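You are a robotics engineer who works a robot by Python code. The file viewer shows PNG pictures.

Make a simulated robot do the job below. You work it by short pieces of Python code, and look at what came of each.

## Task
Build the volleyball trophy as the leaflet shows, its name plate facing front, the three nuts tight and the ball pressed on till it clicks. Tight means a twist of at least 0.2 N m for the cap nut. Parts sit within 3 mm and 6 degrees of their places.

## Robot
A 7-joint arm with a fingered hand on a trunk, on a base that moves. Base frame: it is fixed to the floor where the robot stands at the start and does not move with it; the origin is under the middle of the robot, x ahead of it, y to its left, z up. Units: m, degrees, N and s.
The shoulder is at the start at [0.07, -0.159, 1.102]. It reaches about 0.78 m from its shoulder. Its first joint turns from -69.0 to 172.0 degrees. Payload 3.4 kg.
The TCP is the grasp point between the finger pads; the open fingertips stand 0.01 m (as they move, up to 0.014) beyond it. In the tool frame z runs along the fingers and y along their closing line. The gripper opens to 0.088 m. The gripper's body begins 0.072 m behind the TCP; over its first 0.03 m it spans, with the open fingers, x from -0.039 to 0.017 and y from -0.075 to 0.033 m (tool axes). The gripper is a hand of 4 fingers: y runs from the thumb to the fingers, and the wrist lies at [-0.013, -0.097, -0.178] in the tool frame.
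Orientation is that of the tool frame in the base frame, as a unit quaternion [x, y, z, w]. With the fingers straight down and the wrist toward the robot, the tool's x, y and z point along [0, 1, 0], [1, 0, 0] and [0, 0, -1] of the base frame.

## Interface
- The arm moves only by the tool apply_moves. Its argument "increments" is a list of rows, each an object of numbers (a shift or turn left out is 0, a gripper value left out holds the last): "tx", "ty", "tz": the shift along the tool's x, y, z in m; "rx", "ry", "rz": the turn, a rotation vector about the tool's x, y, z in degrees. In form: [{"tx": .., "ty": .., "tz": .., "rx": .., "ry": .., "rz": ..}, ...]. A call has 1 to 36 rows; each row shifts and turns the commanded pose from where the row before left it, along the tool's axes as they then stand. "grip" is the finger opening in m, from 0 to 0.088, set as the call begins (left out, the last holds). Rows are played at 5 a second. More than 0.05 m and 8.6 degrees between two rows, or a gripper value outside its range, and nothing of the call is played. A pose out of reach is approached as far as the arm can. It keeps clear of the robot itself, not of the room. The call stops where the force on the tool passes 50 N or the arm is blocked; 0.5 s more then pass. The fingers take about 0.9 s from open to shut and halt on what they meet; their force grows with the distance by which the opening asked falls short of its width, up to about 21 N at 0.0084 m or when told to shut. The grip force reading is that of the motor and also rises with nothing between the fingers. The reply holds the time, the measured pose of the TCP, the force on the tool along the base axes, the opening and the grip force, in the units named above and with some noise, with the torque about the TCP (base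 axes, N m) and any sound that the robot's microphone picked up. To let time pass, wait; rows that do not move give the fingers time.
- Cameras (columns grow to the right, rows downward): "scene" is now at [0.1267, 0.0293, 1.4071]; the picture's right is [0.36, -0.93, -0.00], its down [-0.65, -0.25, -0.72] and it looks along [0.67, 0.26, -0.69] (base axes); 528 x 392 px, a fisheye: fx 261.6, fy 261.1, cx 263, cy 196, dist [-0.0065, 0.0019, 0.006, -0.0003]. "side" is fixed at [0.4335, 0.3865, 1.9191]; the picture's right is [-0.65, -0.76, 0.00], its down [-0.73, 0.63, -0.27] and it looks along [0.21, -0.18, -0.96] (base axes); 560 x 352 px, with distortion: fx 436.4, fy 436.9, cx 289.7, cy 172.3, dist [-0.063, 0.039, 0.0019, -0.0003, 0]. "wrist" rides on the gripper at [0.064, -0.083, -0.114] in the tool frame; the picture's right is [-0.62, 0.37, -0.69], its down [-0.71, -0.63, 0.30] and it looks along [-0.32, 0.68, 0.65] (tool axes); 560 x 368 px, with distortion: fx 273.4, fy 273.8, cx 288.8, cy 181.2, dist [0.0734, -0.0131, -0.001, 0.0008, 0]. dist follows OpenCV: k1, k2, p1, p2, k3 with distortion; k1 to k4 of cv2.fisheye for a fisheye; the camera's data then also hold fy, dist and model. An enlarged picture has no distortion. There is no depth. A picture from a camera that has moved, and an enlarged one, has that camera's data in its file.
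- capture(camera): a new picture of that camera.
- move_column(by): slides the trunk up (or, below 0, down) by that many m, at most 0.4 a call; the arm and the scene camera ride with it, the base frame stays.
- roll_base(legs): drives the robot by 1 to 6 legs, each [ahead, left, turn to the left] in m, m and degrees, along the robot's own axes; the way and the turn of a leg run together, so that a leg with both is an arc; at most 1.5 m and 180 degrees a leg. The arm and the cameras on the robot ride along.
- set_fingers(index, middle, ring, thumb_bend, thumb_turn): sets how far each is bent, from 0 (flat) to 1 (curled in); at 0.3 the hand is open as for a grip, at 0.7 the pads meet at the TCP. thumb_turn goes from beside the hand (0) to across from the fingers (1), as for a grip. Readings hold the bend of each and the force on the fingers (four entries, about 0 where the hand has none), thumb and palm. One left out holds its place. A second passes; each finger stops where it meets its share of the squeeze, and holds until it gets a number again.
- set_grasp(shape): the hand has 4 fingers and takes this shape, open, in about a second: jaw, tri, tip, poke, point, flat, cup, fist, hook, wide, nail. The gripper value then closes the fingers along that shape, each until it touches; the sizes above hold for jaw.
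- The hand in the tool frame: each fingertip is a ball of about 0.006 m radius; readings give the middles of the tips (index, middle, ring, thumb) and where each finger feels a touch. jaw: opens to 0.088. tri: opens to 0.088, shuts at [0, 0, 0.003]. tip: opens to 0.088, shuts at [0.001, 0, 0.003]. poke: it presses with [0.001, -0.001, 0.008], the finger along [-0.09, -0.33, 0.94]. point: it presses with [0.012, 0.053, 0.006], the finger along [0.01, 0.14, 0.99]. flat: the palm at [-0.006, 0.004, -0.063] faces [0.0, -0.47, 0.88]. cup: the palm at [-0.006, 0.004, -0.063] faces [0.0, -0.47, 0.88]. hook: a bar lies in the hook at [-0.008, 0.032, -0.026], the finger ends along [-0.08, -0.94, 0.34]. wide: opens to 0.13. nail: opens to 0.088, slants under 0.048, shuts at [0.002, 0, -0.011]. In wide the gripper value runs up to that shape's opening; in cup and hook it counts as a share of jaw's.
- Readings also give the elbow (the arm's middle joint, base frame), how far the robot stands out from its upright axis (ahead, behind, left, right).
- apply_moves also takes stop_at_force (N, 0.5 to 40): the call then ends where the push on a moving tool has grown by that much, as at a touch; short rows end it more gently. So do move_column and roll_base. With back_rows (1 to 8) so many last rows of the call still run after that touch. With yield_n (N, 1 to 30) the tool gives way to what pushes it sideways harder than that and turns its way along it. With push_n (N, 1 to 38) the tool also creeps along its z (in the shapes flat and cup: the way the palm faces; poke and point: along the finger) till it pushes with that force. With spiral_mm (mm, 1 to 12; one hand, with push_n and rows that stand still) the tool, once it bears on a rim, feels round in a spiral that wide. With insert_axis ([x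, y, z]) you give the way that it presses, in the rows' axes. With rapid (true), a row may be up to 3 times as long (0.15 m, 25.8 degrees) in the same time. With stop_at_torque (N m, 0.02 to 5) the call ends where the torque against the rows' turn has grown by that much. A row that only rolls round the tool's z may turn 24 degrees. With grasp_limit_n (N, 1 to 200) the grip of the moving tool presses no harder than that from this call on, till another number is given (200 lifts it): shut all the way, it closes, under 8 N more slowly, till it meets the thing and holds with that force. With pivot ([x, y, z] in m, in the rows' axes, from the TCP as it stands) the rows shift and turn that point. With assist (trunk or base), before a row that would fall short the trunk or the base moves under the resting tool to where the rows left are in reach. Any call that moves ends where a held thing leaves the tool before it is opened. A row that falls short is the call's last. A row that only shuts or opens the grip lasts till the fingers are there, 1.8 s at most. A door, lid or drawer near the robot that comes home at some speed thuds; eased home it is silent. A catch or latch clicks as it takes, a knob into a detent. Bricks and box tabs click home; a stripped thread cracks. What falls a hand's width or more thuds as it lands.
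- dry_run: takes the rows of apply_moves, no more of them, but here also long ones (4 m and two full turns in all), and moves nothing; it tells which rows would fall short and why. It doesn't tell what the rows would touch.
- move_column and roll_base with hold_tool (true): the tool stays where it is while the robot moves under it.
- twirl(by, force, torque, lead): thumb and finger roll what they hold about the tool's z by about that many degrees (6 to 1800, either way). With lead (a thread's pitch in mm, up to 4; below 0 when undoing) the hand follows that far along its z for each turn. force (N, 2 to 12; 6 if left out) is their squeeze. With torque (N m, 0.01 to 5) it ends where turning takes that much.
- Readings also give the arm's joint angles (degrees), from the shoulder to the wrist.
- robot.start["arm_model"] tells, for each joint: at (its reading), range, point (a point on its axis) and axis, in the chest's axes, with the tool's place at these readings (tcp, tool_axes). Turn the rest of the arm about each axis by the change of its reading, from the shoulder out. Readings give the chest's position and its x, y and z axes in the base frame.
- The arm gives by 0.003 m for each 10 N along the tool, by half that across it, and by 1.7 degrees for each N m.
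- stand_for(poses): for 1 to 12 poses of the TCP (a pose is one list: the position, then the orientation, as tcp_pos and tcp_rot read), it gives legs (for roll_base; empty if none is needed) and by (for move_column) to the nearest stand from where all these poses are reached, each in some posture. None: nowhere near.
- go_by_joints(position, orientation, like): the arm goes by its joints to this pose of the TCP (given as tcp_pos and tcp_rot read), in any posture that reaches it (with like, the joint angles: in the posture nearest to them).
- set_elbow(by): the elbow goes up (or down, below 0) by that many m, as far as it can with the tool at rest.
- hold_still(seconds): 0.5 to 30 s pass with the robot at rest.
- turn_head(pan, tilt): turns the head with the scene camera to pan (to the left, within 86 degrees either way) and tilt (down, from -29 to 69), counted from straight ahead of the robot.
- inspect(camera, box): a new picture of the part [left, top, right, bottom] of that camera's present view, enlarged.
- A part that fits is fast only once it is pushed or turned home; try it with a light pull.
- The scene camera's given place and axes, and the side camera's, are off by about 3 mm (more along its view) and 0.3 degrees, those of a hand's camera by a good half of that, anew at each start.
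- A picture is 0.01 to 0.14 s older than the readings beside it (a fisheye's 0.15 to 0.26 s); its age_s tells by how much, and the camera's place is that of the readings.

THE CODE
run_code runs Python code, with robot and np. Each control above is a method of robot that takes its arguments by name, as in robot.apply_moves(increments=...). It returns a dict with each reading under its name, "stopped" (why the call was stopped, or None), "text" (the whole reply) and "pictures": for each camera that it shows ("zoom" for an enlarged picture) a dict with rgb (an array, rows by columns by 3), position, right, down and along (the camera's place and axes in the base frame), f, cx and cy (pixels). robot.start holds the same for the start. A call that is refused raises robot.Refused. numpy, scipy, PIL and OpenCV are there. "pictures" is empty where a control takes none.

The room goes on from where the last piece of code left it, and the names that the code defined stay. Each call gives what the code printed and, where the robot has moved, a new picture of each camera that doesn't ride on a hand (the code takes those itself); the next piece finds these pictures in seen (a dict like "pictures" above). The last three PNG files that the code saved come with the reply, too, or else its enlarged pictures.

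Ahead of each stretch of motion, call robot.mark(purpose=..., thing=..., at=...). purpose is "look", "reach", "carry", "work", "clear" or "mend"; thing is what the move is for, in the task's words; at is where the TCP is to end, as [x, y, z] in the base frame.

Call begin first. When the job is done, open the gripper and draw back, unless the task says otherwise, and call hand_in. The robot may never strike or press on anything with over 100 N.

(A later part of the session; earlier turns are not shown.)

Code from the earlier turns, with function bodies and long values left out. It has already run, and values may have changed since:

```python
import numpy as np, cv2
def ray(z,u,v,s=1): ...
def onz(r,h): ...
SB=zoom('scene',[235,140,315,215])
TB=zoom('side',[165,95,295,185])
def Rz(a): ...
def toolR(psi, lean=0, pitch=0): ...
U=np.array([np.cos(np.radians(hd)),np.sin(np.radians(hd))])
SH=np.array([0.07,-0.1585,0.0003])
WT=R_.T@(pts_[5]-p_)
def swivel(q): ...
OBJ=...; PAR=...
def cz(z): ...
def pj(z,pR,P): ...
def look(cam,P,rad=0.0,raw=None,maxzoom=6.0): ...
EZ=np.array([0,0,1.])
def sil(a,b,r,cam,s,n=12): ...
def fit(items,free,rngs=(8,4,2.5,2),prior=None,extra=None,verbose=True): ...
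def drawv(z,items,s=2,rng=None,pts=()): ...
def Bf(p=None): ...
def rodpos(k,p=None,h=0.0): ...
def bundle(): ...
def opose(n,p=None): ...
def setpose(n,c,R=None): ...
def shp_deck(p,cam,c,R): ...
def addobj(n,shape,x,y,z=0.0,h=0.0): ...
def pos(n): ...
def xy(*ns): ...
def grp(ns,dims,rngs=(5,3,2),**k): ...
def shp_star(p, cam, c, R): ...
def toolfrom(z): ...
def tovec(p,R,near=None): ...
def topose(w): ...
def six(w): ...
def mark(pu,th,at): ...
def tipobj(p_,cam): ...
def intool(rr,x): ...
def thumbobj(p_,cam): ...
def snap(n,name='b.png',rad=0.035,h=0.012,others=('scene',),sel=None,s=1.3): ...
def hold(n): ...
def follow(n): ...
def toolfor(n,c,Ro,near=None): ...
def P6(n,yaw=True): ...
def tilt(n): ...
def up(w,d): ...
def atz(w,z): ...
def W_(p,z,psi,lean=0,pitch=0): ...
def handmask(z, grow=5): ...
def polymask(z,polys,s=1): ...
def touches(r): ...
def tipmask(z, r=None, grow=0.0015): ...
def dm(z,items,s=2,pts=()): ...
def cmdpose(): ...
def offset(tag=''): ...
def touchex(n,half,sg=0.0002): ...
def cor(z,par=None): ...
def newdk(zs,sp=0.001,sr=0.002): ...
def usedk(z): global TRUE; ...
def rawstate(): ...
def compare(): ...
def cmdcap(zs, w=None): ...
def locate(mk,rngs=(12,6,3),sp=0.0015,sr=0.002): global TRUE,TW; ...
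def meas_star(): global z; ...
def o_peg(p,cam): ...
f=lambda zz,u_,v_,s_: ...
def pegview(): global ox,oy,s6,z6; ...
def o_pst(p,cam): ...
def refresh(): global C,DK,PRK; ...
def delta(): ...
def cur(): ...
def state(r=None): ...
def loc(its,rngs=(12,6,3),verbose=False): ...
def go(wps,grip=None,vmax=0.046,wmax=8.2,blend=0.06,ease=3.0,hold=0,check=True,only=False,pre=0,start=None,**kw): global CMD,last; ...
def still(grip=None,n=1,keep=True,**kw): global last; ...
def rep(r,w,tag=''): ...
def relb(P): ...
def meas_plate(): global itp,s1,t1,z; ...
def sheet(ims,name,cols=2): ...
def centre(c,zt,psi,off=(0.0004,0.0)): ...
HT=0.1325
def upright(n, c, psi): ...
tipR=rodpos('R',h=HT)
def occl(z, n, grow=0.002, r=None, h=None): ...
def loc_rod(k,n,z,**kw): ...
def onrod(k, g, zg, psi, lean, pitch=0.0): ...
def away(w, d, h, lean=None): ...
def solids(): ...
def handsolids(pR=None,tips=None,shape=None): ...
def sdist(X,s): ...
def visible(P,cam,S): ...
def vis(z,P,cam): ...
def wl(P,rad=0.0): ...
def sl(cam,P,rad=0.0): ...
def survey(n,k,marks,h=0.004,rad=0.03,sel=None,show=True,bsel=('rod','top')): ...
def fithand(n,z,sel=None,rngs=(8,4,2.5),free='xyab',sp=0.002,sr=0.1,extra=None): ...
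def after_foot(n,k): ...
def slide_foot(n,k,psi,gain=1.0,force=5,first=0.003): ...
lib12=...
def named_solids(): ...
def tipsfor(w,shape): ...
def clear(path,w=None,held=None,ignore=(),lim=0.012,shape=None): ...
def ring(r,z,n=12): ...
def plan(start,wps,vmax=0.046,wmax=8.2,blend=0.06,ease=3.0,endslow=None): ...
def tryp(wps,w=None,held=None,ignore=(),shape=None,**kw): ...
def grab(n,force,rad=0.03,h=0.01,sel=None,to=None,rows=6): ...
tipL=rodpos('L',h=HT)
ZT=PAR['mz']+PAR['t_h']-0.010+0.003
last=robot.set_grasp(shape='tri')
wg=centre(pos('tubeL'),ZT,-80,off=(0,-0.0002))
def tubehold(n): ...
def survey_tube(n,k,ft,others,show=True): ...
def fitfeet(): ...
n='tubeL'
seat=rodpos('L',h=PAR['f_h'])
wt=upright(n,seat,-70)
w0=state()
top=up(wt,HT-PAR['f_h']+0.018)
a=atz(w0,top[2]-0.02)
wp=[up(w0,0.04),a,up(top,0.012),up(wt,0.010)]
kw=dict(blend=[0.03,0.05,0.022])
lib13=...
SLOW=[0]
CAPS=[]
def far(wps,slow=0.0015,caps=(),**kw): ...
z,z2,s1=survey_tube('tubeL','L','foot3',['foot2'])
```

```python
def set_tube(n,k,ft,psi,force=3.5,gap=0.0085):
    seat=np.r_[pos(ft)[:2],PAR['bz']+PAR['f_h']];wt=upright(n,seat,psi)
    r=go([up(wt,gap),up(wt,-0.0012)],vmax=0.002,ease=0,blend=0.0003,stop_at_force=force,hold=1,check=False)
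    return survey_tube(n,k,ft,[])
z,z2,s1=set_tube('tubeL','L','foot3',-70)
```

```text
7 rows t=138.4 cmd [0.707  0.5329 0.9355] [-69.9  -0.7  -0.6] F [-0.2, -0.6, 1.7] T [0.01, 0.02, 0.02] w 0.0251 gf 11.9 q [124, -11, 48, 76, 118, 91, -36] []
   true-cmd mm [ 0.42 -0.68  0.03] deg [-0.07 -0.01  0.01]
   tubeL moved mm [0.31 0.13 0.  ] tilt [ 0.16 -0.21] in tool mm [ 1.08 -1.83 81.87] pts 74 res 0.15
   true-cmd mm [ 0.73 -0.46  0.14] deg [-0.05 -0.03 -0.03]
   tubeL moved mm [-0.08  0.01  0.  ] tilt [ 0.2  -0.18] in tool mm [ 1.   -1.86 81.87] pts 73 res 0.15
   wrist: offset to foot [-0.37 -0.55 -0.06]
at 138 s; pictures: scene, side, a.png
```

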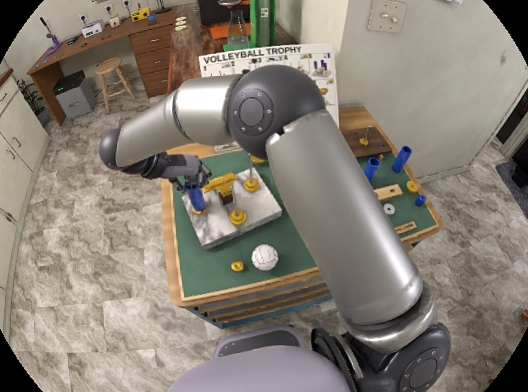

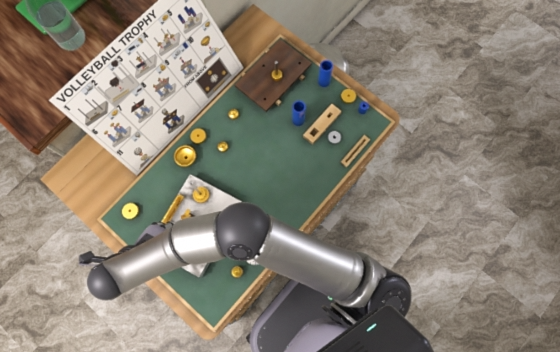

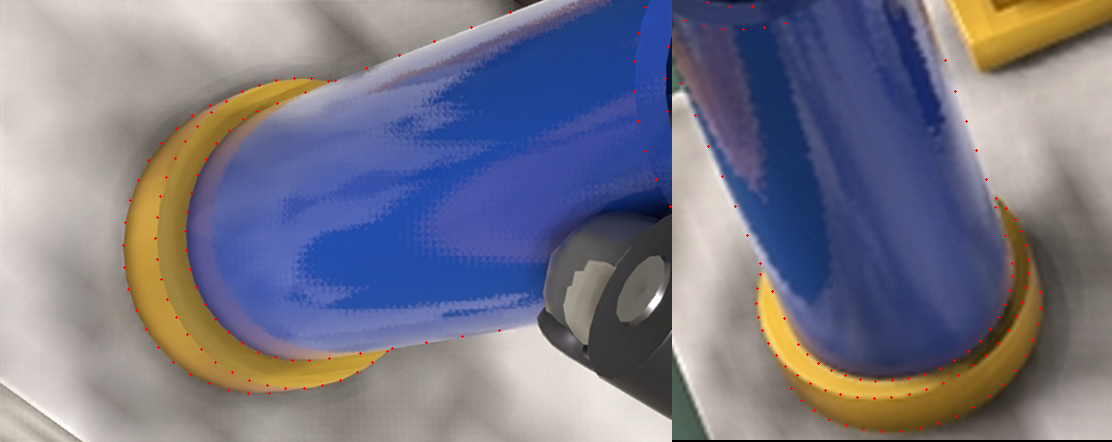

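```python
def place_done(n,c): setpose(n,c,np.eye(3))
place_done('tubeL',np.r_[pos('foot3')[:2],PAR['bz']+PAR['f_h']])
def fetch_tube(n,psi,prev):
    w0=C.copy();wg=centre(pos(n),ZT,psi,off=(0,-0.0002));a=atz(w0,1.025);a[4:]=0
    wp=[a,atz(wg+0.08*(w0-wg)*[1,1,0,1,0,0],1.0),up(wg,0.035),wg];kw=dict(blend=[0.035,0.06,0.02],caps=[(atz(w0,1.0),0.02)])
    res=clear(far(wp,only=True,**kw),0.048,ignore=(n,prev))
    if any(v[0]<0.004 for v in res.values()): raise Exception('clearance')
    mark('clear','column',a);mark('reach','column',wg)
    far(wp,grip=0.048,pre=1,hold=1,slow=0.003,**kw)
    z=wl(pos(n)+[0,0,.05],0.05);loc([(z,n,None)]);e=toolR(psi).T@(state()-wg)[:3];print('   off',np.round(e*1e3,2))
    return grab(n,12,rad=0.05,h=0.05,to=wg if np.abs(e[:2]).max()>0.0015 else None)
def carry_tube(n,k,ft,psi,others):
    seat=rodpos(k,h=PAR['f_h']);wt=upright(n,seat,psi);w0=state()
    top=up(wt,HT-PAR['f_h']+0.018);a=atz(w0,top[2]-0.0);a[:2]+=0.3*(wt-w0)[:2];a[3]+=0.3*(wt-w0)[3]
    wp=[up(w0,0.06),a,up(top,0.012),up(wt,0.010)];kw=dict(blend=[0.04,0.07,0.022],caps=[(top,0.006)])
    res=clear(far(wp,only=True,**kw),held=tubehold(n),ignore=(ft,))
    if any(v[0]<0.004 for v in res.values()): raise Exception('clearance')
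    mark('carry','column',wt);r=far(wp,hold=2,**kw)
    if r['stopped']: raise Exception('stopped')
    return survey_tube(n,k,ft,others)
z=fetch_tube('tube2',-45,'tubeL')
z,z2,s1=carry_tube('tube2','B','foot2',-40,['foot1'])
```

```text
21 every row is in reach
   clearance: rodL-palm 10mm@0.0 (21 rows)
22 rows t=144.7 cmd [0.7642 0.0732 0.8956] [-45.  -0.  -0.] F [-0.5, 0.3, 0.2] T [0.02, 0.02, -0.02] w 0.0493 gf 0.0 q [156, 67, 5, 108, 63, 61, -86] []
   true-cmd mm [ 0.13  0.86 -0.28] deg [-0.02  0.1  -0.  ]
   off [ 0.13 -0.49 -0.43]
still t=146.1 cmd [0.7642 0.0732 0.8956] [-45.  -0.  -0.] F [0.0, 0.3, -0.7] T [0.0, 0.0, -0.04] w 0.0265 gf 8.4 q [156, 67, 5, 108, 63, 61, -86] ['mean force: [0.05, -0.11, 0.12]']
   tube2 moved mm [0.19 0.53 0.  ] tilt [-0.61 -1.15] in tool mm [ 0.55  0.16 83.14] pts 78 res 0.22
    [[0.0066, 0.0163, 0.0031], [-0.0068, 0.0175, 0.0028], [-0.0213, -0.0059, -0.0493], [0.0003, -0.0232, 0.0032]] [[0.0052, 0.0141, 0.0033], [-0.0059, 0.0126, 0.0033], None, [0.0003, -0.018, 0.003]] [3.6, 4.7, 0.1, 0.1, 8.0, 0.1]
24 every row is in reach
   clearance: rodB-thumb 7mm@20.0 (24 rows)
26 rows t=151.6 cmd [0.6698 0.4399 0.9472] [-40.   -0.5   1.3] F [0.2, 0.7, -0.2] T [0.0, 0.01, 0.02] w 0.0247 gf 8.4 q [136, 15, 50, 118, 96, 77, -44] ['mean force: [0.41, -0.88, -0.12]']
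   true-cmd mm [ 0.86  1.69 -0.1 ] deg [ 0.   -0.01 -0.01]
   tube2 moved mm [0.98 3.47 0.  ] tilt [ 2.5  -0.92] in tool mm [ 3.84 -1.32 83.15] pts 74 res 0.33
   true-cmd mm [ 0.88  1.8  -0.28] deg [ 0.01 -0.04 -0.04]
   tube2 moved mm [-0.06 -0.02  0.  ] tilt [ 2.5  -0.92] in tool mm [ 3.79 -1.35 83.15] pts 74 res 0.33
   wrist: offset to foot [2.96 3.93 9.98]
at 152 s; pictures: scene, side, a.png
```

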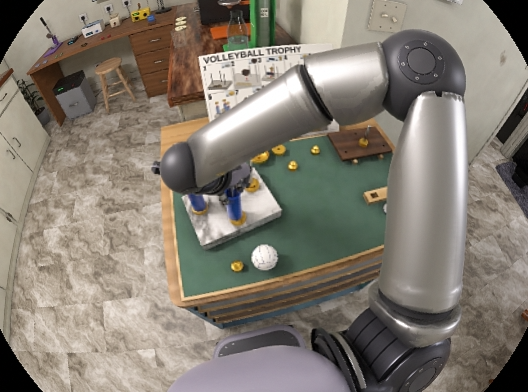

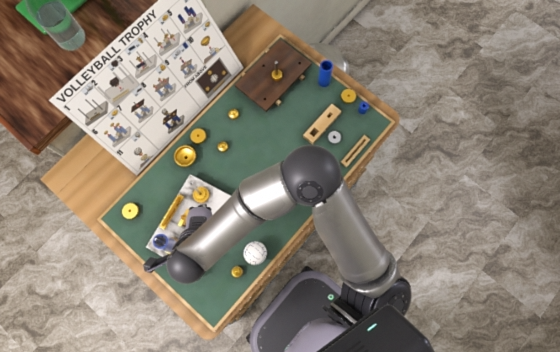

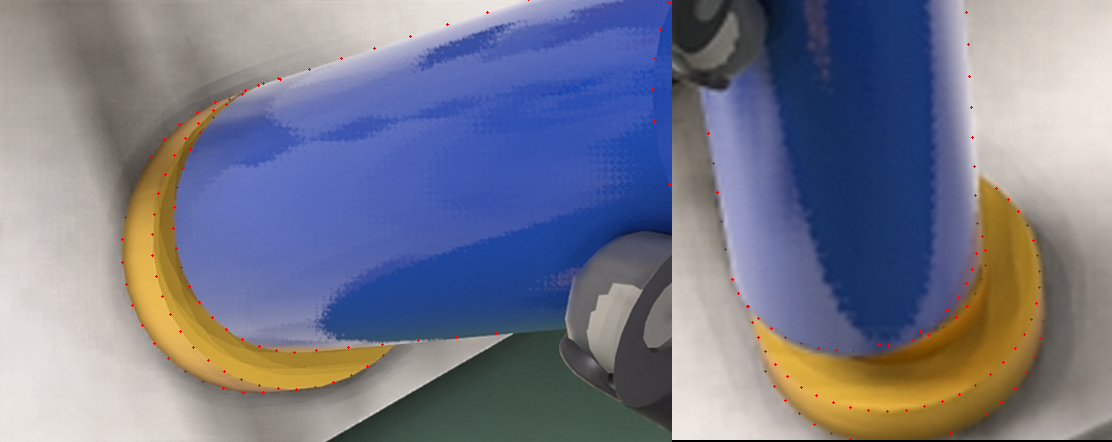

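```python
fithand('tube2',[z,z2,s1],free='xyzab',rngs=(4,2.5));hold('tube2');n='tube2'
seat=np.r_[pos('foot2')[:2],PAR['bz']+PAR['f_h']];print(relb(pos(n)-seat))
wt=upright(n,seat,-40);r=go([up(wt,0.0085)],vmax=0.003,wmax=1.5,ease=0,hold=2,check=False)
z,z2,s1=survey_tube(n,'B','foot2',['foot1'])
fithand('tube2',[z,z2,s1],free='xyzab',rngs=(4,2.5));print(relb(pos(n)-seat))
```

```text
tube2 moved mm [-0.1   0.38  1.1 ] tilt [ 2.22 -1.04] in tool mm [ 4.   -1.69 82.06] pts 74 res 0.20
[ 3.01  4.32 11.07]
4 rows t=152.6 cmd [0.6701 0.4379 0.9447] [-40.   -2.8   0.7] F [-0.7, 0.4, -0.7] T [-0.02, -0.01, 0.0] w 0.0248 gf 8.9 q [135, 14, 50, 116, 97, 79, -45] ['mean force: [0.01, -0.25, -0.2]']
   true-cmd mm [ 0.34  1.62 -0.6 ] deg [-0.01  0.03 -0.01]
   tube2 moved mm [0.48 0.48 0.  ] tilt [ 0.38 -0.21] in tool mm [ 4.68 -1.63 82.02] pts 75 res 0.16
   true-cmd mm [ 0.39  1.74 -0.83] deg [ 0.01 -0.01 -0.04]
   tube2 moved mm [-0.05 -0.03  0.  ] tilt [ 0.38 -0.22] in tool mm [ 4.63 -1.65 82.03] pts 75 res 0.24
   wrist: offset to foot [0.13 0.37 7.98]
   tube2 moved mm [-0.02  0.28  0.68] tilt [ 0.21 -0.31] in tool mm [ 4.8  -1.85 81.34] pts 75 res 0.32
[0.22 0.64 8.67]
at 153 s; pictures: scene, side, a.png
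```

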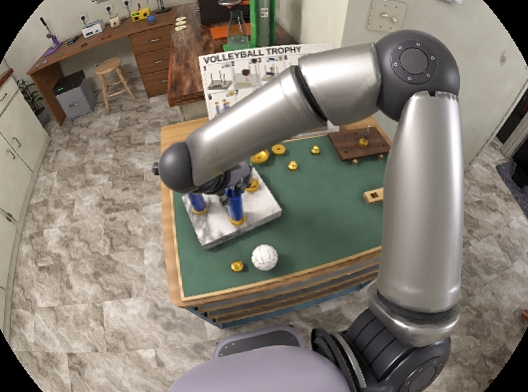

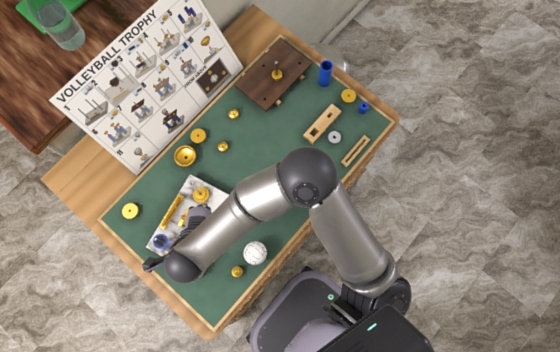

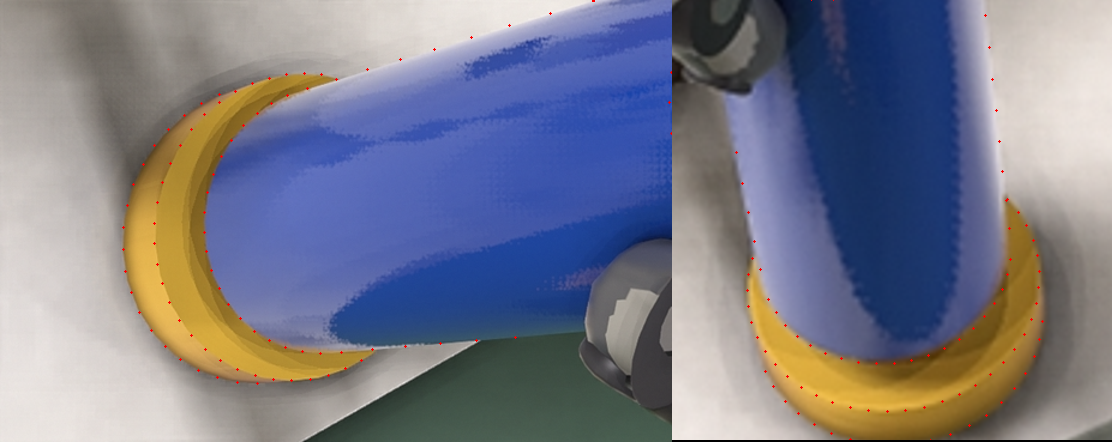

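```python
PAR['tube2z']-=0.0004;hold('tube2')
z,z2,s1=set_tube('tube2','B','foot2',-40,gap=0.0075)
```

```text
6 rows t=153.9 cmd [0.6707 0.4377 0.9422] [-39.9  -3.2   0.8] F [0.8, 0.1, -0.6] T [0.03, 0.02, 0.0] w 0.0246 gf 10.7 q [135, 14, 50, 116, 97, 78, -45] ["stopped in row 4: the force on the tool changed by as much as was asked; the commanded pose now lies on the row's line, as far along as the tool got"]
   true-cmd mm [ 0.72  1.36 -1.  ] deg [ 0.03 -0.05 -0.06]
   tube2 moved mm [ 0.26 -1.06  0.  ] tilt [-0.81  0.04] in tool mm [ 4.18 -0.96 81.76] pts 76 res 0.25
   true-cmd mm [ 0.71  1.89 -0.69] deg [ 0.   -0.05 -0.06]
   tube2 moved mm [ 0.02 -0.    0.  ] tilt [-0.82  0.03] in tool mm [ 4.19 -0.95 81.76] pts 76 res 0.24
   wrist: offset to foot [ 0.4  -0.96  5.89]
at 154 s; pictures: scene, side, a.png
```

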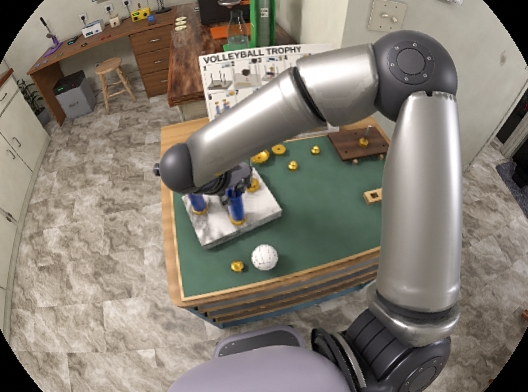

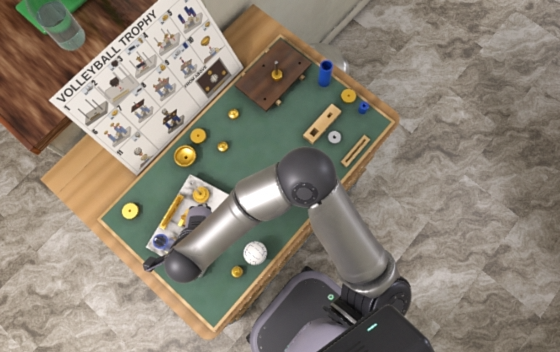

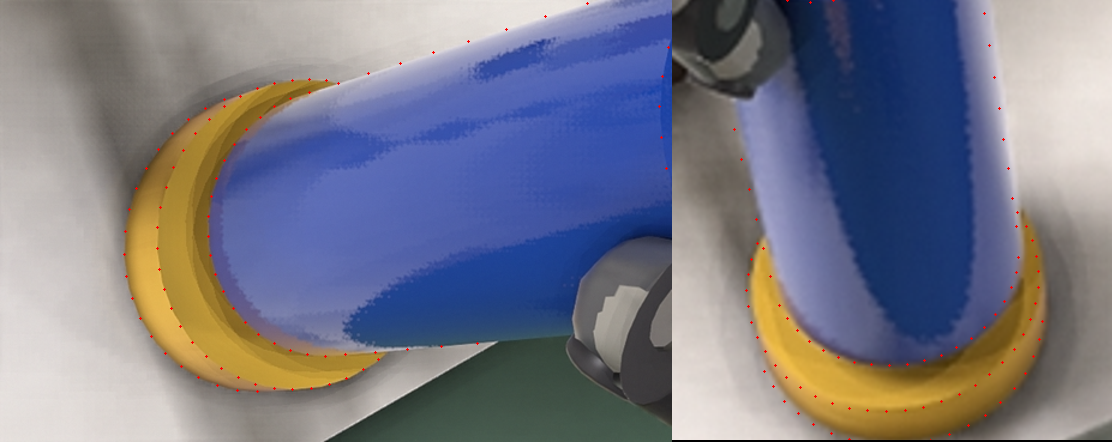

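```python
n='tube2';seat=np.r_[pos('foot2')[:2],PAR['bz']+PAR['f_h']];w0=state();wt=w0.copy();wt[:3]+=seat-pos(n)
r=go([up(w0,0.0012),up(wt,0.0075),up(wt,-0.0012)],vmax=0.0015,ease=0,blend=0.0003,stop_at_force=3,hold=1,check=False)
z,z2,s1=survey_tube(n,'B','foot2',[])
```

```text
9 rows t=156.4 cmd [0.6704 0.4385 0.9363] [-39.9  -2.9   0.6] F [0.1, 0.4, 0.6] T [0.01, 0.01, 0.0] w 0.0242 gf 12.6 q [134, 13, 49, 116, 96, 78, -44] ["stopped in row 9: the force on the tool changed by as much as was asked; the commanded pose now lies on the row's line, as far along as the tool got"]
   true-cmd mm [ 0.33  1.25 -0.49] deg [ 0.01  0.01 -0.02]
   tube2 moved mm [ 0.04 -0.07  0.  ] tilt [-0.13 -0.32] in tool mm [ 4.15 -0.87 81.76] pts 76 res 0.15
   true-cmd mm [ 0.29  1.57 -0.16] deg [ 0.   -0.   -0.02]
   tube2 moved mm [-0.09 -0.05  0.  ] tilt [-0.14 -0.29] in tool mm [ 4.06 -0.91 81.77] pts 76 res 0.26
   wrist: offset to foot [ 0.24 -0.29  0.56]
at 156 s; pictures: scene, side, a.png
```

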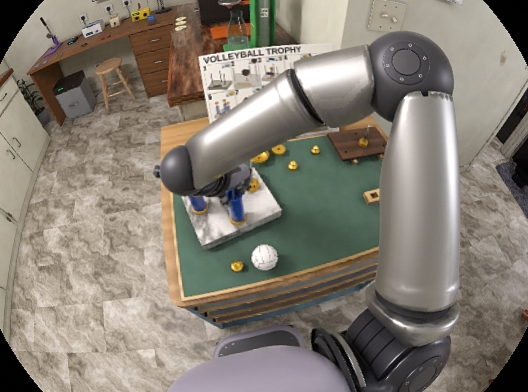

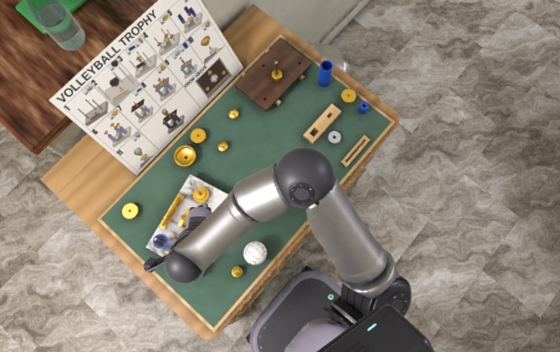

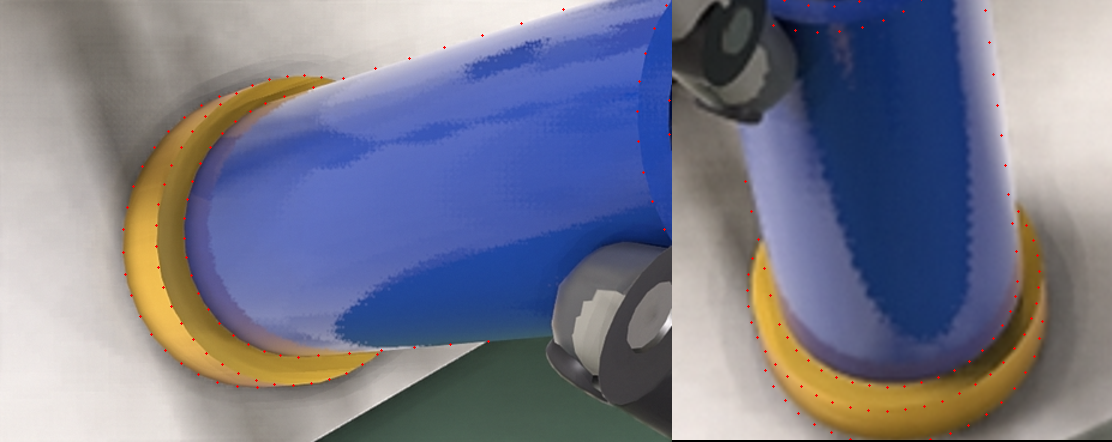

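```python
place_done('tube2',np.r_[pos('foot2')[:2],PAR['bz']+PAR['f_h']])
z=fetch_tube('tube3',-48,'tube2')
z,z2,s1=carry_tube('tube3','R','foot1',-40,['tube2'])
```

```text
22 every row is in reach
   clearance: rodB-ring 10mm@0.0 (22 rows)
23 rows t=162.0 cmd [ 0.8055 -0.0572  0.8956] [-48.  -0.   0.] F [0.5, 0.9, 0.6] T [0.02, -0.02, -0.02] w 0.0485 gf 0.0 q [137, 76, 25, 79, 70, 55, -113] []
   true-cmd mm [ 0.29  1.46 -0.77] deg [ 0.07 -0.02 -0.  ]
   off [ 0.83 -0.85  0.06]
still t=163.5 cmd [ 0.8055 -0.0571  0.8956] [-48.  -0.   0.] F [1.4, 0.6, 0.2] T [-0.01, 0.02, 0.03] w 0.0249 gf 8.7 q [137, 76, 25, 79, 69, 55, -113] ['mean force: [0.02, -0.16, 0.11]']
   tube3 moved mm [-0.68  2.02  0.  ] tilt [ 2.   -0.51] in tool mm [-0.09 -1.16 82.65] pts 59 res 0.32
    [[0.0066, 0.0173, 0.0025], [-0.0069, 0.0171, 0.004], [-0.0214, -0.0065, -0.0492], [-0.0004, -0.0227, 0.0028]] [[0.0062, 0.0128, 0.0029], [-0.0077, 0.0141, 0.0043], None, [0.001, -0.0191, 0.0035]] [3.2, 4.8, 0.0, 0.0, 8.2, 0.0]
26 every row is in reach
   clearance: rodR-ring 8mm@26.0 (26 rows)
28 rows t=169.2 cmd [0.7612 0.4019 0.9473] [-40.   -1.6  -1.1] F [0.5, 0.1, -0.3] T [0.01, 0.01, 0.02] w 0.0237 gf 11.8 q [129, 20, 47, 104, 88, 78, -58] ['mean force: [0.51, 0.17, -0.81]']
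   true-cmd mm [ 0.87 -0.09 -0.71] deg [ 0.    0.01 -0.01]
   tube3 moved mm [0.31 0.17 0.  ] tilt [-1.67 -0.72] in tool mm [ 0.24 -1.04 82.64] pts 71 res 0.31
   true-cmd mm [ 1.    0.03 -0.7 ] deg [-0.01 -0.    0.  ]
   tube3 moved mm [-0.03 -0.03  0.  ] tilt [-1.71 -0.73] in tool mm [ 0.2  -1.04 82.65] pts 71 res 0.28
   wrist: offset to foot [ 0.49 -0.64 10.21]
at 169 s; pictures: scene, side, a.png
```

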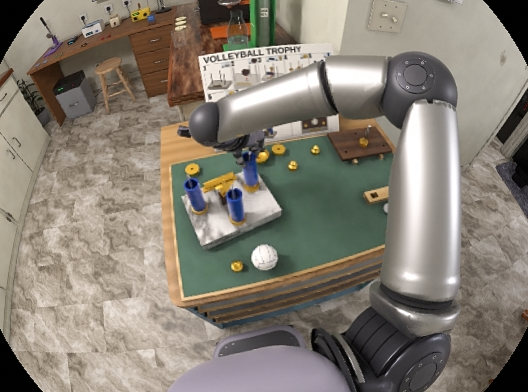

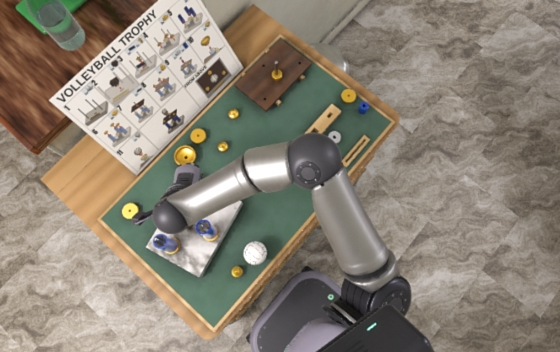

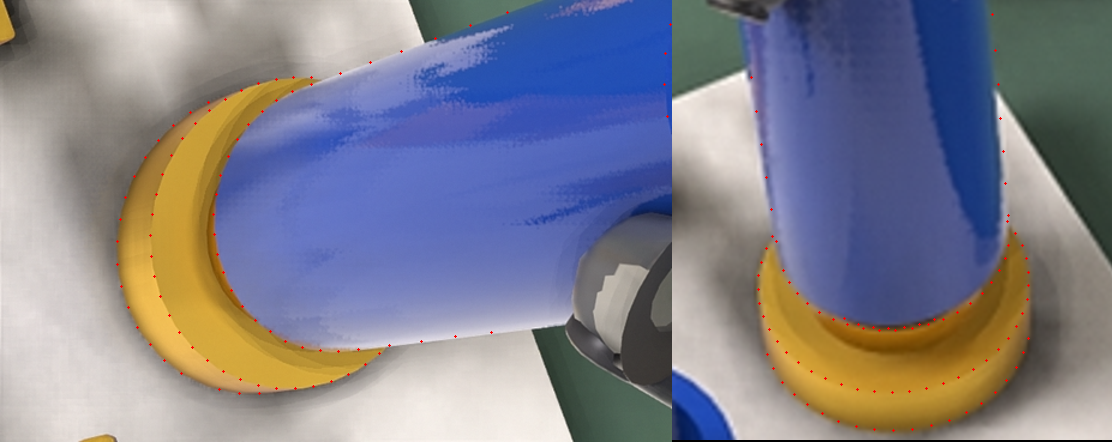

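```python
n='tube3';fithand(n,[z,z2,s1],free='xyzab',rngs=(4,2.5));hold(n)
seat=np.r_[pos('foot1')[:2],PAR['bz']+PAR['f_h']];print(relb(pos(n)-seat));w0=state();w1=w0.copy();w1[:3]+=seat-pos(n);wt=upright(n,seat,-40)
r=go([up(w1,0.0085),up(w1,0.003),up(wt,-0.0012)],vmax=0.002,ease=0,blend=0.0003,stop_at_force=3,hold=1,check=False)
z,z2,s1=survey_tube(n,'R','foot1',[])
```

```text
tube3 moved mm [-0.12  0.52  1.29] tilt [-2.03 -0.88] in tool mm [ 0.49 -1.45 81.34] pts 71 res 0.14
[ 0.57 -0.11 11.51]
8 rows t=171.0 cmd [0.762  0.3989 0.9346] [-40.   -0.7   0.9] F [-0.8, -0.3, 2.2] T [0.01, 0.01, 0.03] w 0.0241 gf 12.4 q [128, 22, 46, 104, 87, 76, -58] []
   true-cmd mm [ 0.88 -0.03  0.09] deg [-0.   -0.01 -0.01]
   tube3 moved mm [ 0.08 -0.03  0.  ] tilt [0.06 0.05] in tool mm [ 0.52 -1.37 81.34] pts 72 res 0.16
   true-cmd mm [0.89 0.13 0.29] deg [-0.01 -0.02 -0.  ]
   tube3 moved mm [-0.04 -0.05  0.  ] tilt [0.04 0.04] in tool mm [ 0.45 -1.37 81.34] pts 72 res 0.23
   wrist: offset to foot [ 0.12 -0.01 -0.2 ]
at 171 s; pictures: scene, side, a.png
```

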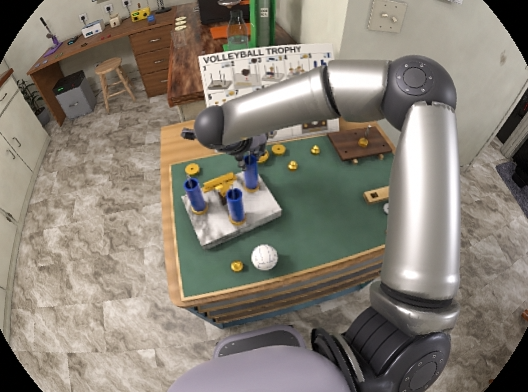

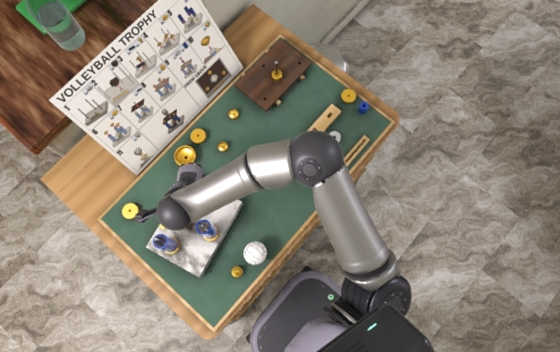

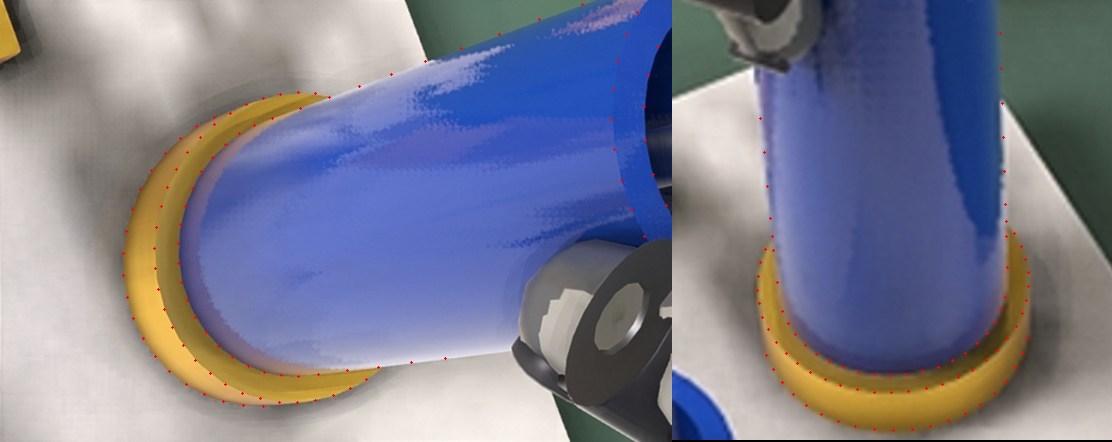

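```python
place_done('tube3',np.r_[pos('foot1')[:2],PAR['bz']+PAR['f_h']])
def stnow(): return (last['chest position'][0],last['chest position'][1],np.degrees(np.arctan2(last['chest axes'][0][1],last['chest axes'][0][0])),last['chest position'][2])
def forearm(w,sws=(20,45,70),zc=None):
    st=list(stnow());st[3]=zc or st[3];p,R=topose(w);Wr=p+R@WT;S=Rz(st[2])@SH+[st[0],st[1],st[3]];d=np.linalg.norm(Wr-S);n=(Wr-S)/d
    a,b=.2809,.2936
    if d>a+b: print('   out of reach %.3f'%d);return
    x=(a*a-b*b+d*d)/(2*d);h=np.sqrt(a*a-x*x);u=EZ-n*n[2];u/=np.linalg.norm(u);rt=np.cross(n,u);out=[]
    for sw in sws:
        E=S+n*x+h*(np.cos(np.radians(sw))*u+np.sin(np.radians(sw))*rt);X=np.linspace(Wr,E,30)
        best=min(((sdist(X,s).min()-.04,nm) for nm,s in named_solids()));out.append('%d:%s %.0f'%(sw,best[1],best[0]*1e3))
    print('   wrist dist %.3f forearm'%d,out)
print([round(swivel(np.array(q,float))) for q in ([128,22,46,104,87,76,-58],[105,-3,43,44,151,111,25],[122,-13,48,58,132,108,-21],[92,35,26,26,120,90,-54],[134,61,16,118,46,53,-73])])
ZC=PAR['mz']+0.011+0.003
for n,ps in (('capM',(-10,-30,-50)),('capL',(20,0,-15,-30)),('capR',(-40,-70))):
    for psi in ps:
        wg=centre(pos(n),ZC,psi,off=(0,0));print(n,psi);clear([up(wg,.15),wg],0.054,ignore=(n,),lim=0.025);forearm(wg)
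```

```text
[47, 40, 34, 28, 55]
capM -10
   clearance: cup-thumb 18mm@1.0, leaflet-index 4mm@0.0 (1 rows)
   wrist dist 0.485 forearm ['20:rodR 57', '45:rodR 57', '70:rodR 57']
capM -30
   clearance: cup-thumb 6mm@1.0, leaflet-index 8mm@0.0 (1 rows)
   wrist dist 0.497 forearm ['20:rodR 35', '45:rodR 35', '70:rodR 35']
capM -50
   clearance: cup-thumb -3mm@1.0, leaflet-index 18mm@0.0 (1 rows)
   wrist dist 0.520 forearm ['20:rodR 29', '45:rodR 30', '70:rodR 29']
capL 20
   clearance: rodL-palm 24mm@1.0 (1 rows)
   wrist dist 0.513 forearm ['20:rodL 22', '45:rodL 22', '70:rodL 22']
capL 0
   clearance: rodL-palm 17mm@1.0, tubeL-palm 24mm@1.0, leaflet-middle 16mm@0.0 (1 rows)
   wrist dist 0.521 forearm ['20:rodL 11', '45:rodL 10', '70:rodL 8']
capL -15
   clearance: leaflet-middle 21mm@0.0 (1 rows)
   wrist dist 0.536 forearm ['20:rodL 15', '45:rodL 12', '70:rodL 6']
capL -30
   clearance: leaflet-index 17mm@0.0 (1 rows)
   wrist dist 0.555 forearm ['20:rodL 21', '45:rodL 16', '70:rodL 9']
capR -40
   clearance: spacer-thumb 18mm@1.0, stand-thumb 25mm@1.0 (1 rows)
   wrist dist 0.439 forearm ['20:spacer 129', '45:spacer 129', '70:spacer 129']
capR -70
   clearance: spacer-ring 17mm@1.0, stand-thumb 17mm@1.0 (1 rows)
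   wrist dist 0.446 forearm ['20:stand 137', '45:stand 137', '70:stand 137']
at 171 s; pictures: none, as the robot has not moved
```

```python
sd=dict(robot.start['pictures']['side']);sd['kind']='side'
q=onz(ray(cz(SB),500,222,2),0.812);print('leaflet foot u',q[:2]@U)
s0=dict(robot.start['pictures']['scene']);s0['kind']='scene'
tl=look('side',[0.99,0.60,1.05],0.12);lf=onz(ray(cz(TB),170,318,2),0.812);print('u',lf[:2]@U)
lib12=lib12.replace("out.append(('leaflet',('b',np.r_[1.03*U+0.17*V,.81],Rt,[.035,.22],0,.33)))","out.append(('leaflet',('b',np.r_[1.005*U+0.17*V,.81],Rt@Rot.from_euler('y',10,degrees=True).as_matrix(),[.005,.22],0,.33)))")
open('lib12.py','w').write(lib12);exec(lib12)
def fetch(n,psi,zt,prev,thing,prevthing,w,force,marks=(),h=0.012,rad=0.03,off=(0,-0.0003),zup=1.025,opening=None,via=None,sel=None):
    w0=C.copy();wg=centre(pos(n),zt,psi,off=off);a=atz(w0,zup);a[4:]=0
    wp=[a]+(via or [atz(wg+0.08*(w0-wg)*[1,1,0,1,0,0],zup-0.015)])+[up(wg,0.035),wg];kw=dict(blend=[0.035]+[0.06]*(len(wp)-3)+[0.02],caps=[(atz(w0,zup-0.025),0.02)],slow=0.002)
    res=clear(far(wp,only=True,**kw),w,ignore=(n,)+tuple(prev))
    if any(v[0]<0.004 for v in res.values()): raise Exception('clearance')
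    mark('clear',prevthing,a);mark('reach',thing,wg)
    far(wp,grip=w,pre=1,hold=1,**kw)
    z=wl(pos(n)+[0,0,h],rad);its=[(z,n,sel)]
    if marks: zb=wl([pos(n)]+[pos(m) for m in marks],0.03);its+=[(zb,m,None) for m in marks]
    loc(its);e=toolR(psi).T@(state()-wg)[:3];print('   off',np.round(e*1e3,2))
    return grab(n,force,rad=rad,h=h,sel=sel,to=wg if (np.abs(e[:2]).max()>0.0016 or abs(e[2])>0.0012) else None)
def carry_round(n,dest,psi,thing,rad,gap=0.005,zup=None,ignore=(),via=None):
    wt=upright(n,dest,psi);w0=state();zup=zup or wt[2]+0.035;a=atz(w0,zup);a[:2]+=0.2*(wt-w0)[:2];a[3]+=0.2*(wt-w0)[3]
    wp=[up(w0,0.07),a]+(via or [])+[atz(wt,zup),up(wt,gap)];kw=dict(blend=[0.05]+[0.07]*(len(wp)-3)+[0.022],ease=4,vmax=0.044)
    res=clear(far(wp,only=True,**kw),held=(n,ring(rad,0)+ring(rad,.01)),ignore=ignore)
    if any(v[0]<0.004 for v in res.values()): raise Exception('clearance')
    mark('carry',thing,wt);r=far(wp,hold=2,**kw)
    if r['stopped']: raise Exception('stopped')
z=fetch('capM',-18,ZC,('tube3',),'column cap','column',0.052,12,marks=('nut3',))
drawv(z,[(z,'capM',None)],1).save('a.png')
```

```text
leaflet foot u 0.9838505720135773
u 0.9810649538987345
16 every row is in reach
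   clearance: rodR-palm 10mm@0.0 (16 rows)
18 rows t=175.7 cmd [0.9    0.3094 0.8266] [-18.   0.  -0.] F [-0.5, 0.0, -0.4] T [0.0, 0.0, 0.0] w 0.0523 gf 0.1 q [107, 30, 40, 76, 73, 45, -92] []
   true-cmd mm [ 0.94  0.31 -1.1 ] deg [-0.01 -0.    0.  ]
   off [0.33 0.29 0.68]
still t=177.2 cmd [0.9002 0.3094 0.8266] [-18.   0.  -0.] F [-0.2, -0.7, 0.0] T [0.0, 0.01, 0.02] w 0.0328 gf 11.6 q [107, 30, 41, 76, 73, 45, -92] ['mean force: [-0.13, -0.04, 0.07]']
   capM moved mm [-0.3  -0.31  0.  ] tilt [-0.14 -0.38] in tool mm [-0.72 -0.98 13.32] pts 48 res 0.39
    [[0.0068, 0.0208, 0.0027], [-0.0069, 0.0202, 0.0024], [-0.0207, -0.005, -0.0488], [0.0007, -0.0246, 0.0018]] [[0.0064, 0.017, 0.0038], [-0.0071, 0.0174, 0.0034], None, [0.0009, -0.0203, 0.0016]] [4.9, 5.7, 0.0, 0.1, 10.5, 0.0]
at 177 s; pictures: scene, side, a.png
```

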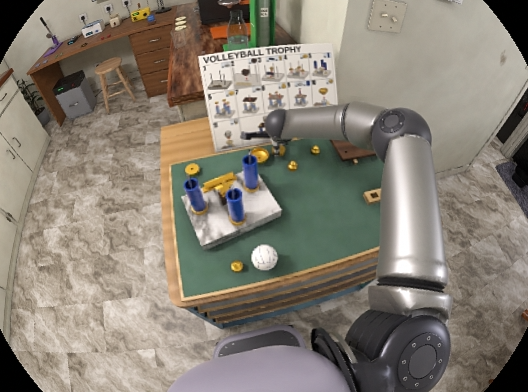

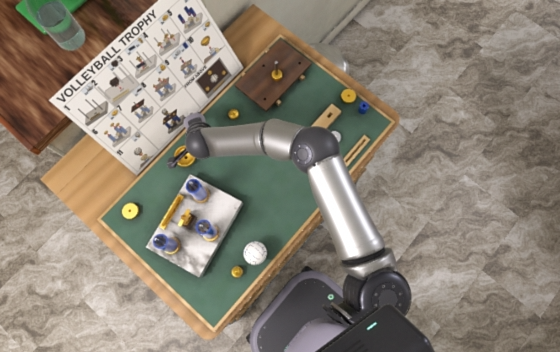

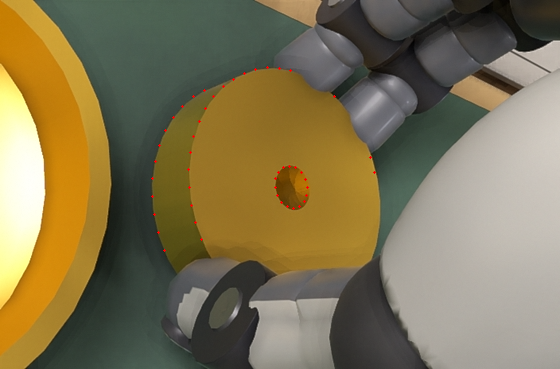

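```python
def o_tips(p,cam):
    o={}
    for k in 'LRB':
        for s in (1,-1): o['rod'+k+str(s)]=sil(rodpos(k,p,p['tip0']),rodpos(k,p,0.128),p['rr'],cam,s,12)
    return o
OBJ['rods']=o_tips;PAR['tip0']=0.101
def check_base(objs=(),free='xy',show=False):
    cB,RB=Bf();t=sl('side',cB+[0,0,.05],0.13);s=sl('scene',cB+[0,0,.05],0.13);t['hand']=s['hand']=False
    pr={**newdk([t],0.0008,0.0003),**newdk([s],0.0008,0.0003)}
    fit([(t,'base',['top','hold']),(s,'base',['top','hold'])],list(pr),rngs=(4,2.5),prior=pr,verbose=False);print('   side/scene shift mm',np.round([PAR[k]*1e3 for k in pr if k[-1] in '012'],2))
    vs=[]
    for n in objs:
        a=look('side',pos(n)+[0,0,.05],0.02);b=look('scene',pos(n)+[0,0,.05],0.02)
        for v,q in ((a,t),(b,s)): v['dk']=q['dk'];v['piv']=q['piv'];v['hand']=False
        c0=pos(n).copy();fit([(a,n,None),(b,n,None)],[n+k for k in free],rngs=(4,2.5),verbose=False);print('  ',n,relb(pos(n)-c0),tilt(n)[:2]);vs+=[a,b]
    return t,s
t,s=check_base(['tubeL','tube2','tube3'],free='xyz')
carry_round('capM',tipR,-18,'column cap',0.02,ignore=('rodR',))
def survey_top(n,k,marks,h=0.008,show=True,sel=None,free='xyab'):
    follow(n);z=wl(pos(n)+[0,0,h-.012],0.034);zb=wl([rodpos(k),rodpos(k,h=.11)],0.06)
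    its=[(zb,'base',['top']),(zb,'rods',None),(z,'rods',None)]+[(zb,m,None) for m in marks]+[(z,marks[0],['top','hole','s1','s2'])]
    loc(its[:2]+its[3:-1],rngs=(6,3));follow(n);loc(its,rngs=(4,2.5),verbose=False);follow(n);fithand(n,z,sel,rngs=(10,5,2.5),free=free);hold(n)
    print('   offset to rod tip',relb(pos(n)-rodpos(k,h=HT)))
    if show: sheet([drawv(z,its+[(z,n,sel)],1.2),drawv(zb,its,1.2)],'a.png')
    return z,zb
z,zb=survey_top('capM','R',['tube3','foot1'])
```

```text
side/scene shift mm [ 0.11  0.11 -0.16 -0.21 -0.08  0.51]
   tubeL [-1.13 -0.24  0.84] [0. 0.]
   tube2 [-0.11 -1.16  0.95] [0. 0.]
   tube3 [0.06 0.65 0.58] [0. 0.]
15 every row is in reach
   clearance: free (15 rows)
17 rows t=180.7 cmd [0.7611 0.4002 0.9956] [-18.    0.    0.4] F [-0.4, -0.3, 1.0] T [0.02, 0.01, 0.01] w 0.031 gf 12.2 q [136, 31, 49, 110, 84, 69, -80] ['mean force: [0.12, 0.04, -0.25]']
   true-cmd mm [ 0.29  0.79 -0.35] deg [-0.04 -0.03 -0.  ]
   true-cmd mm [ 0.28  0.89 -0.28] deg [-0.05 -0.04  0.  ]
   capM moved mm [-0.19  0.7   0.  ] tilt [ 1.05 -0.78] in tool mm [-0.11 -1.38 13.32] pts 48 res 0.37
   offset to rod tip [-0.06  1.17  5.52]
at 181 s; pictures: scene, side, a.png
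```

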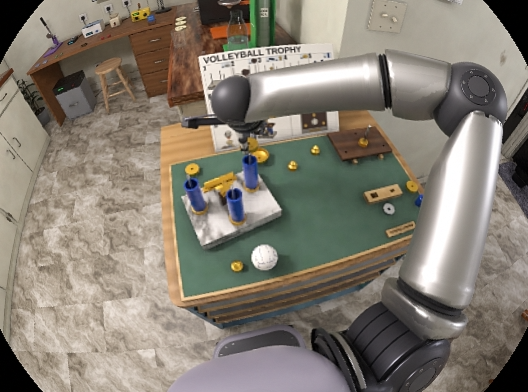

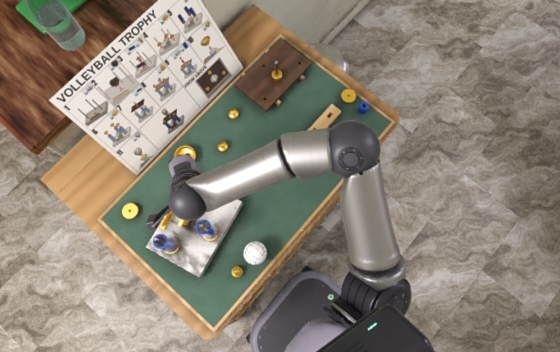

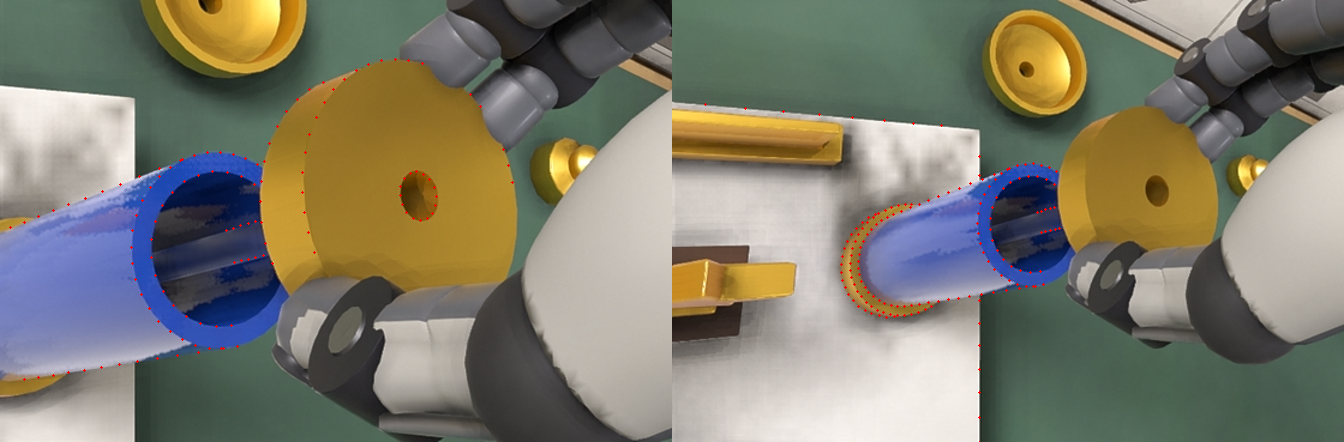

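```python
def set_cap(n,k,tb,psi,first=0.003,gain=0.9,force=3.5):
    tip=rodpos(k,h=HT);w0=state();w1=w0.copy();d=tip-pos(n);w1[:2]+=gain*d[:2];w1[2]+=d[2]
    zs=PAR['bz']+0.094;o=0.6*(pos(tb)-tip);o[2]=zs-tip[2];w2=upright(n,tip+o,psi)
    wp=([up(w1,first),up(w1,-0.012)] if first>-0.01 else [])+[up(w2,0.0085),up(w2,-0.0012)]
    r=go(wp,vmax=0.003,ease=0,blend=0.0003,stop_at_force=force,hold=1,check=False)
    z,zb=survey_top(n,k,[tb],h=0.012);print('   above seat mm %.1f'%((pos(n)[2]-zs)*1e3),'to tube',relb(pos(n)-pos(tb))[:2]);return z
z=set_cap('capM','R','tube3',-18)
```

```text
17 rows t=184.5 cmd [0.7611 0.3999 0.9512] [-18.   -1.2   0.9] F [-0.3, -0.6, 0.4] T [0.02, -0.03, -0.03] w 0.031 gf 11.7 q [132, 29, 46, 111, 80, 66, -76] []
   true-cmd mm [ 1.11  0.87 -0.07] deg [ 0.04 -0.05 -0.01]
   true-cmd mm [ 1.14  0.82 -0.19] deg [ 0.06 -0.07 -0.01]
   capM moved mm [-0.01  0.05  0.  ] tilt [0.4 0.1] in tool mm [-0.07 -1.4  13.32] pts 43 res 0.32
   offset to rod tip [  0.37   0.45 -38.85]
   above seat mm -0.3 to tube [ 0.31 -0.2 ]
at 184 s; pictures: scene, side, a.png
```

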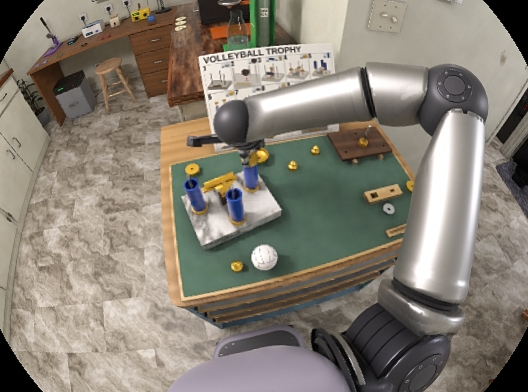

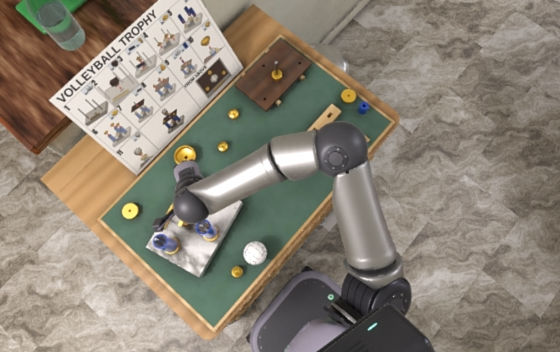

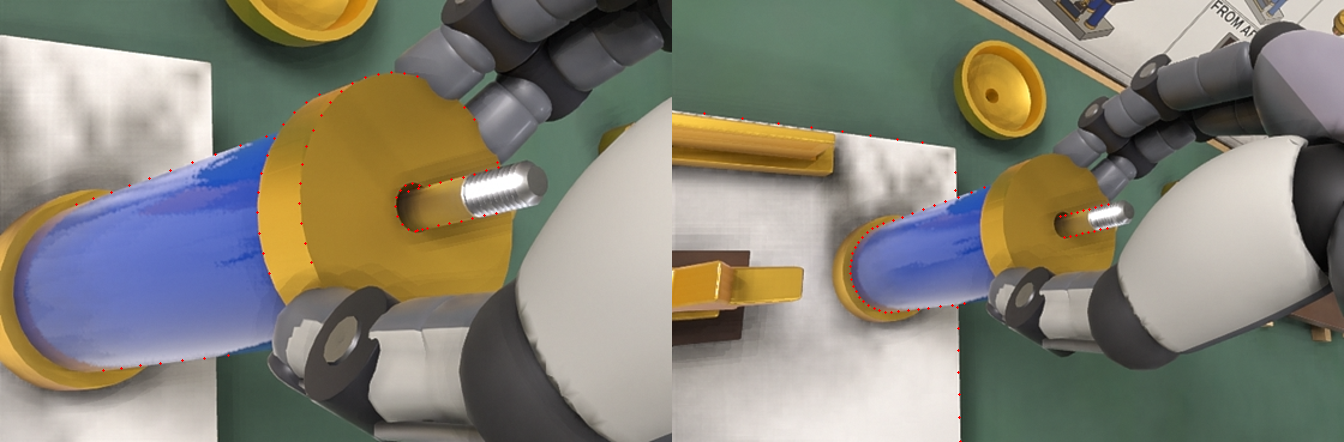

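```python
ZS=PAR['bz']+0.094
place_done('capM',np.r_[pos('capM')[:2],ZS])
z=fetch('capL',20,ZC,('capM',),'column cap','column cap',0.052,12,zup=1.02,via=[W_(pos('capL')+[-0.008,-0.015,0],1.0,16)])
carry_round('capL',tipL,12,'column cap',0.02,ignore=('rodL',))
z,zb=survey_top('capL','L',['tubeL','foot3'])
```

```text
16 every row is in reach
   clearance: rodR-ring 11mm@0.0, tube3-thumb 7mm@0.0 (16 rows)
18 rows t=189.5 cmd [0.8517 0.5651 0.8266] [20.  0. -0.] F [0.0, 1.0, -0.6] T [0.01, 0.0, -0.03] w 0.0516 gf 0.0 q [100, 5, 52, 66, 78, 38, -115] []
   true-cmd mm [ 0.39  0.82 -0.77] deg [-0.01 -0.02 -0.  ]
   off [ 0.36 -0.13  0.34]
still t=191.0 cmd [0.8518 0.5653 0.8266] [20.  0. -0.] F [0.8, 0.1, 0.1] T [-0.01, 0.03, 0.0] w 0.0322 gf 12.1 q [100, 5, 52, 66, 78, 38, -115] ['mean force: [-0.09, 0.1, -0.08]']
   capL moved mm [ 0.38 -0.51  0.  ] tilt [-0.09  0.28] in tool mm [-1.06 -0.09 13.66] pts 48 res 0.36
    [[0.0069, 0.0212, 0.0039], [-0.0064, 0.0215, 0.003], [-0.0214, -0.0059, -0.0495], [0.0006, -0.0225, 0.0027]] [[0.0061, 0.017, 0.0025], [-0.0055, 0.0182, 0.0028], None, [-0.0019, -0.0189, 0.0021]] [4.8, 6.0, 0.1, 0.0, 10.0, 0.0]
14 every row is in reach
   clearance: free (14 rows)
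16 rows t=194.3 cmd [0.7069 0.5347 0.9957] [12.   0.  -0.3] F [0.4, -0.7, 0.1] T [0.03, -0.02, 0.02] w 0.0303 gf 12.0 q [132, 20, 60, 110, 84, 60, -92] ['mean force: [0.22, -0.17, -0.65]']
   true-cmd mm [ 0.14 -0.9   0.56] deg [0.   0.03 0.01]
   true-cmd mm [ 0.08 -0.77  0.72] deg [-0.05  0.04  0.01]
   capL moved mm [-0.09 -0.71  0.  ] tilt [ 0.16 -0.67] in tool mm [-1.74 -0.33 13.66] pts 48 res 0.29
   offset to rod tip [-1.   -1.55  6.23]
at 194 s; pictures: scene, side, a.png
```

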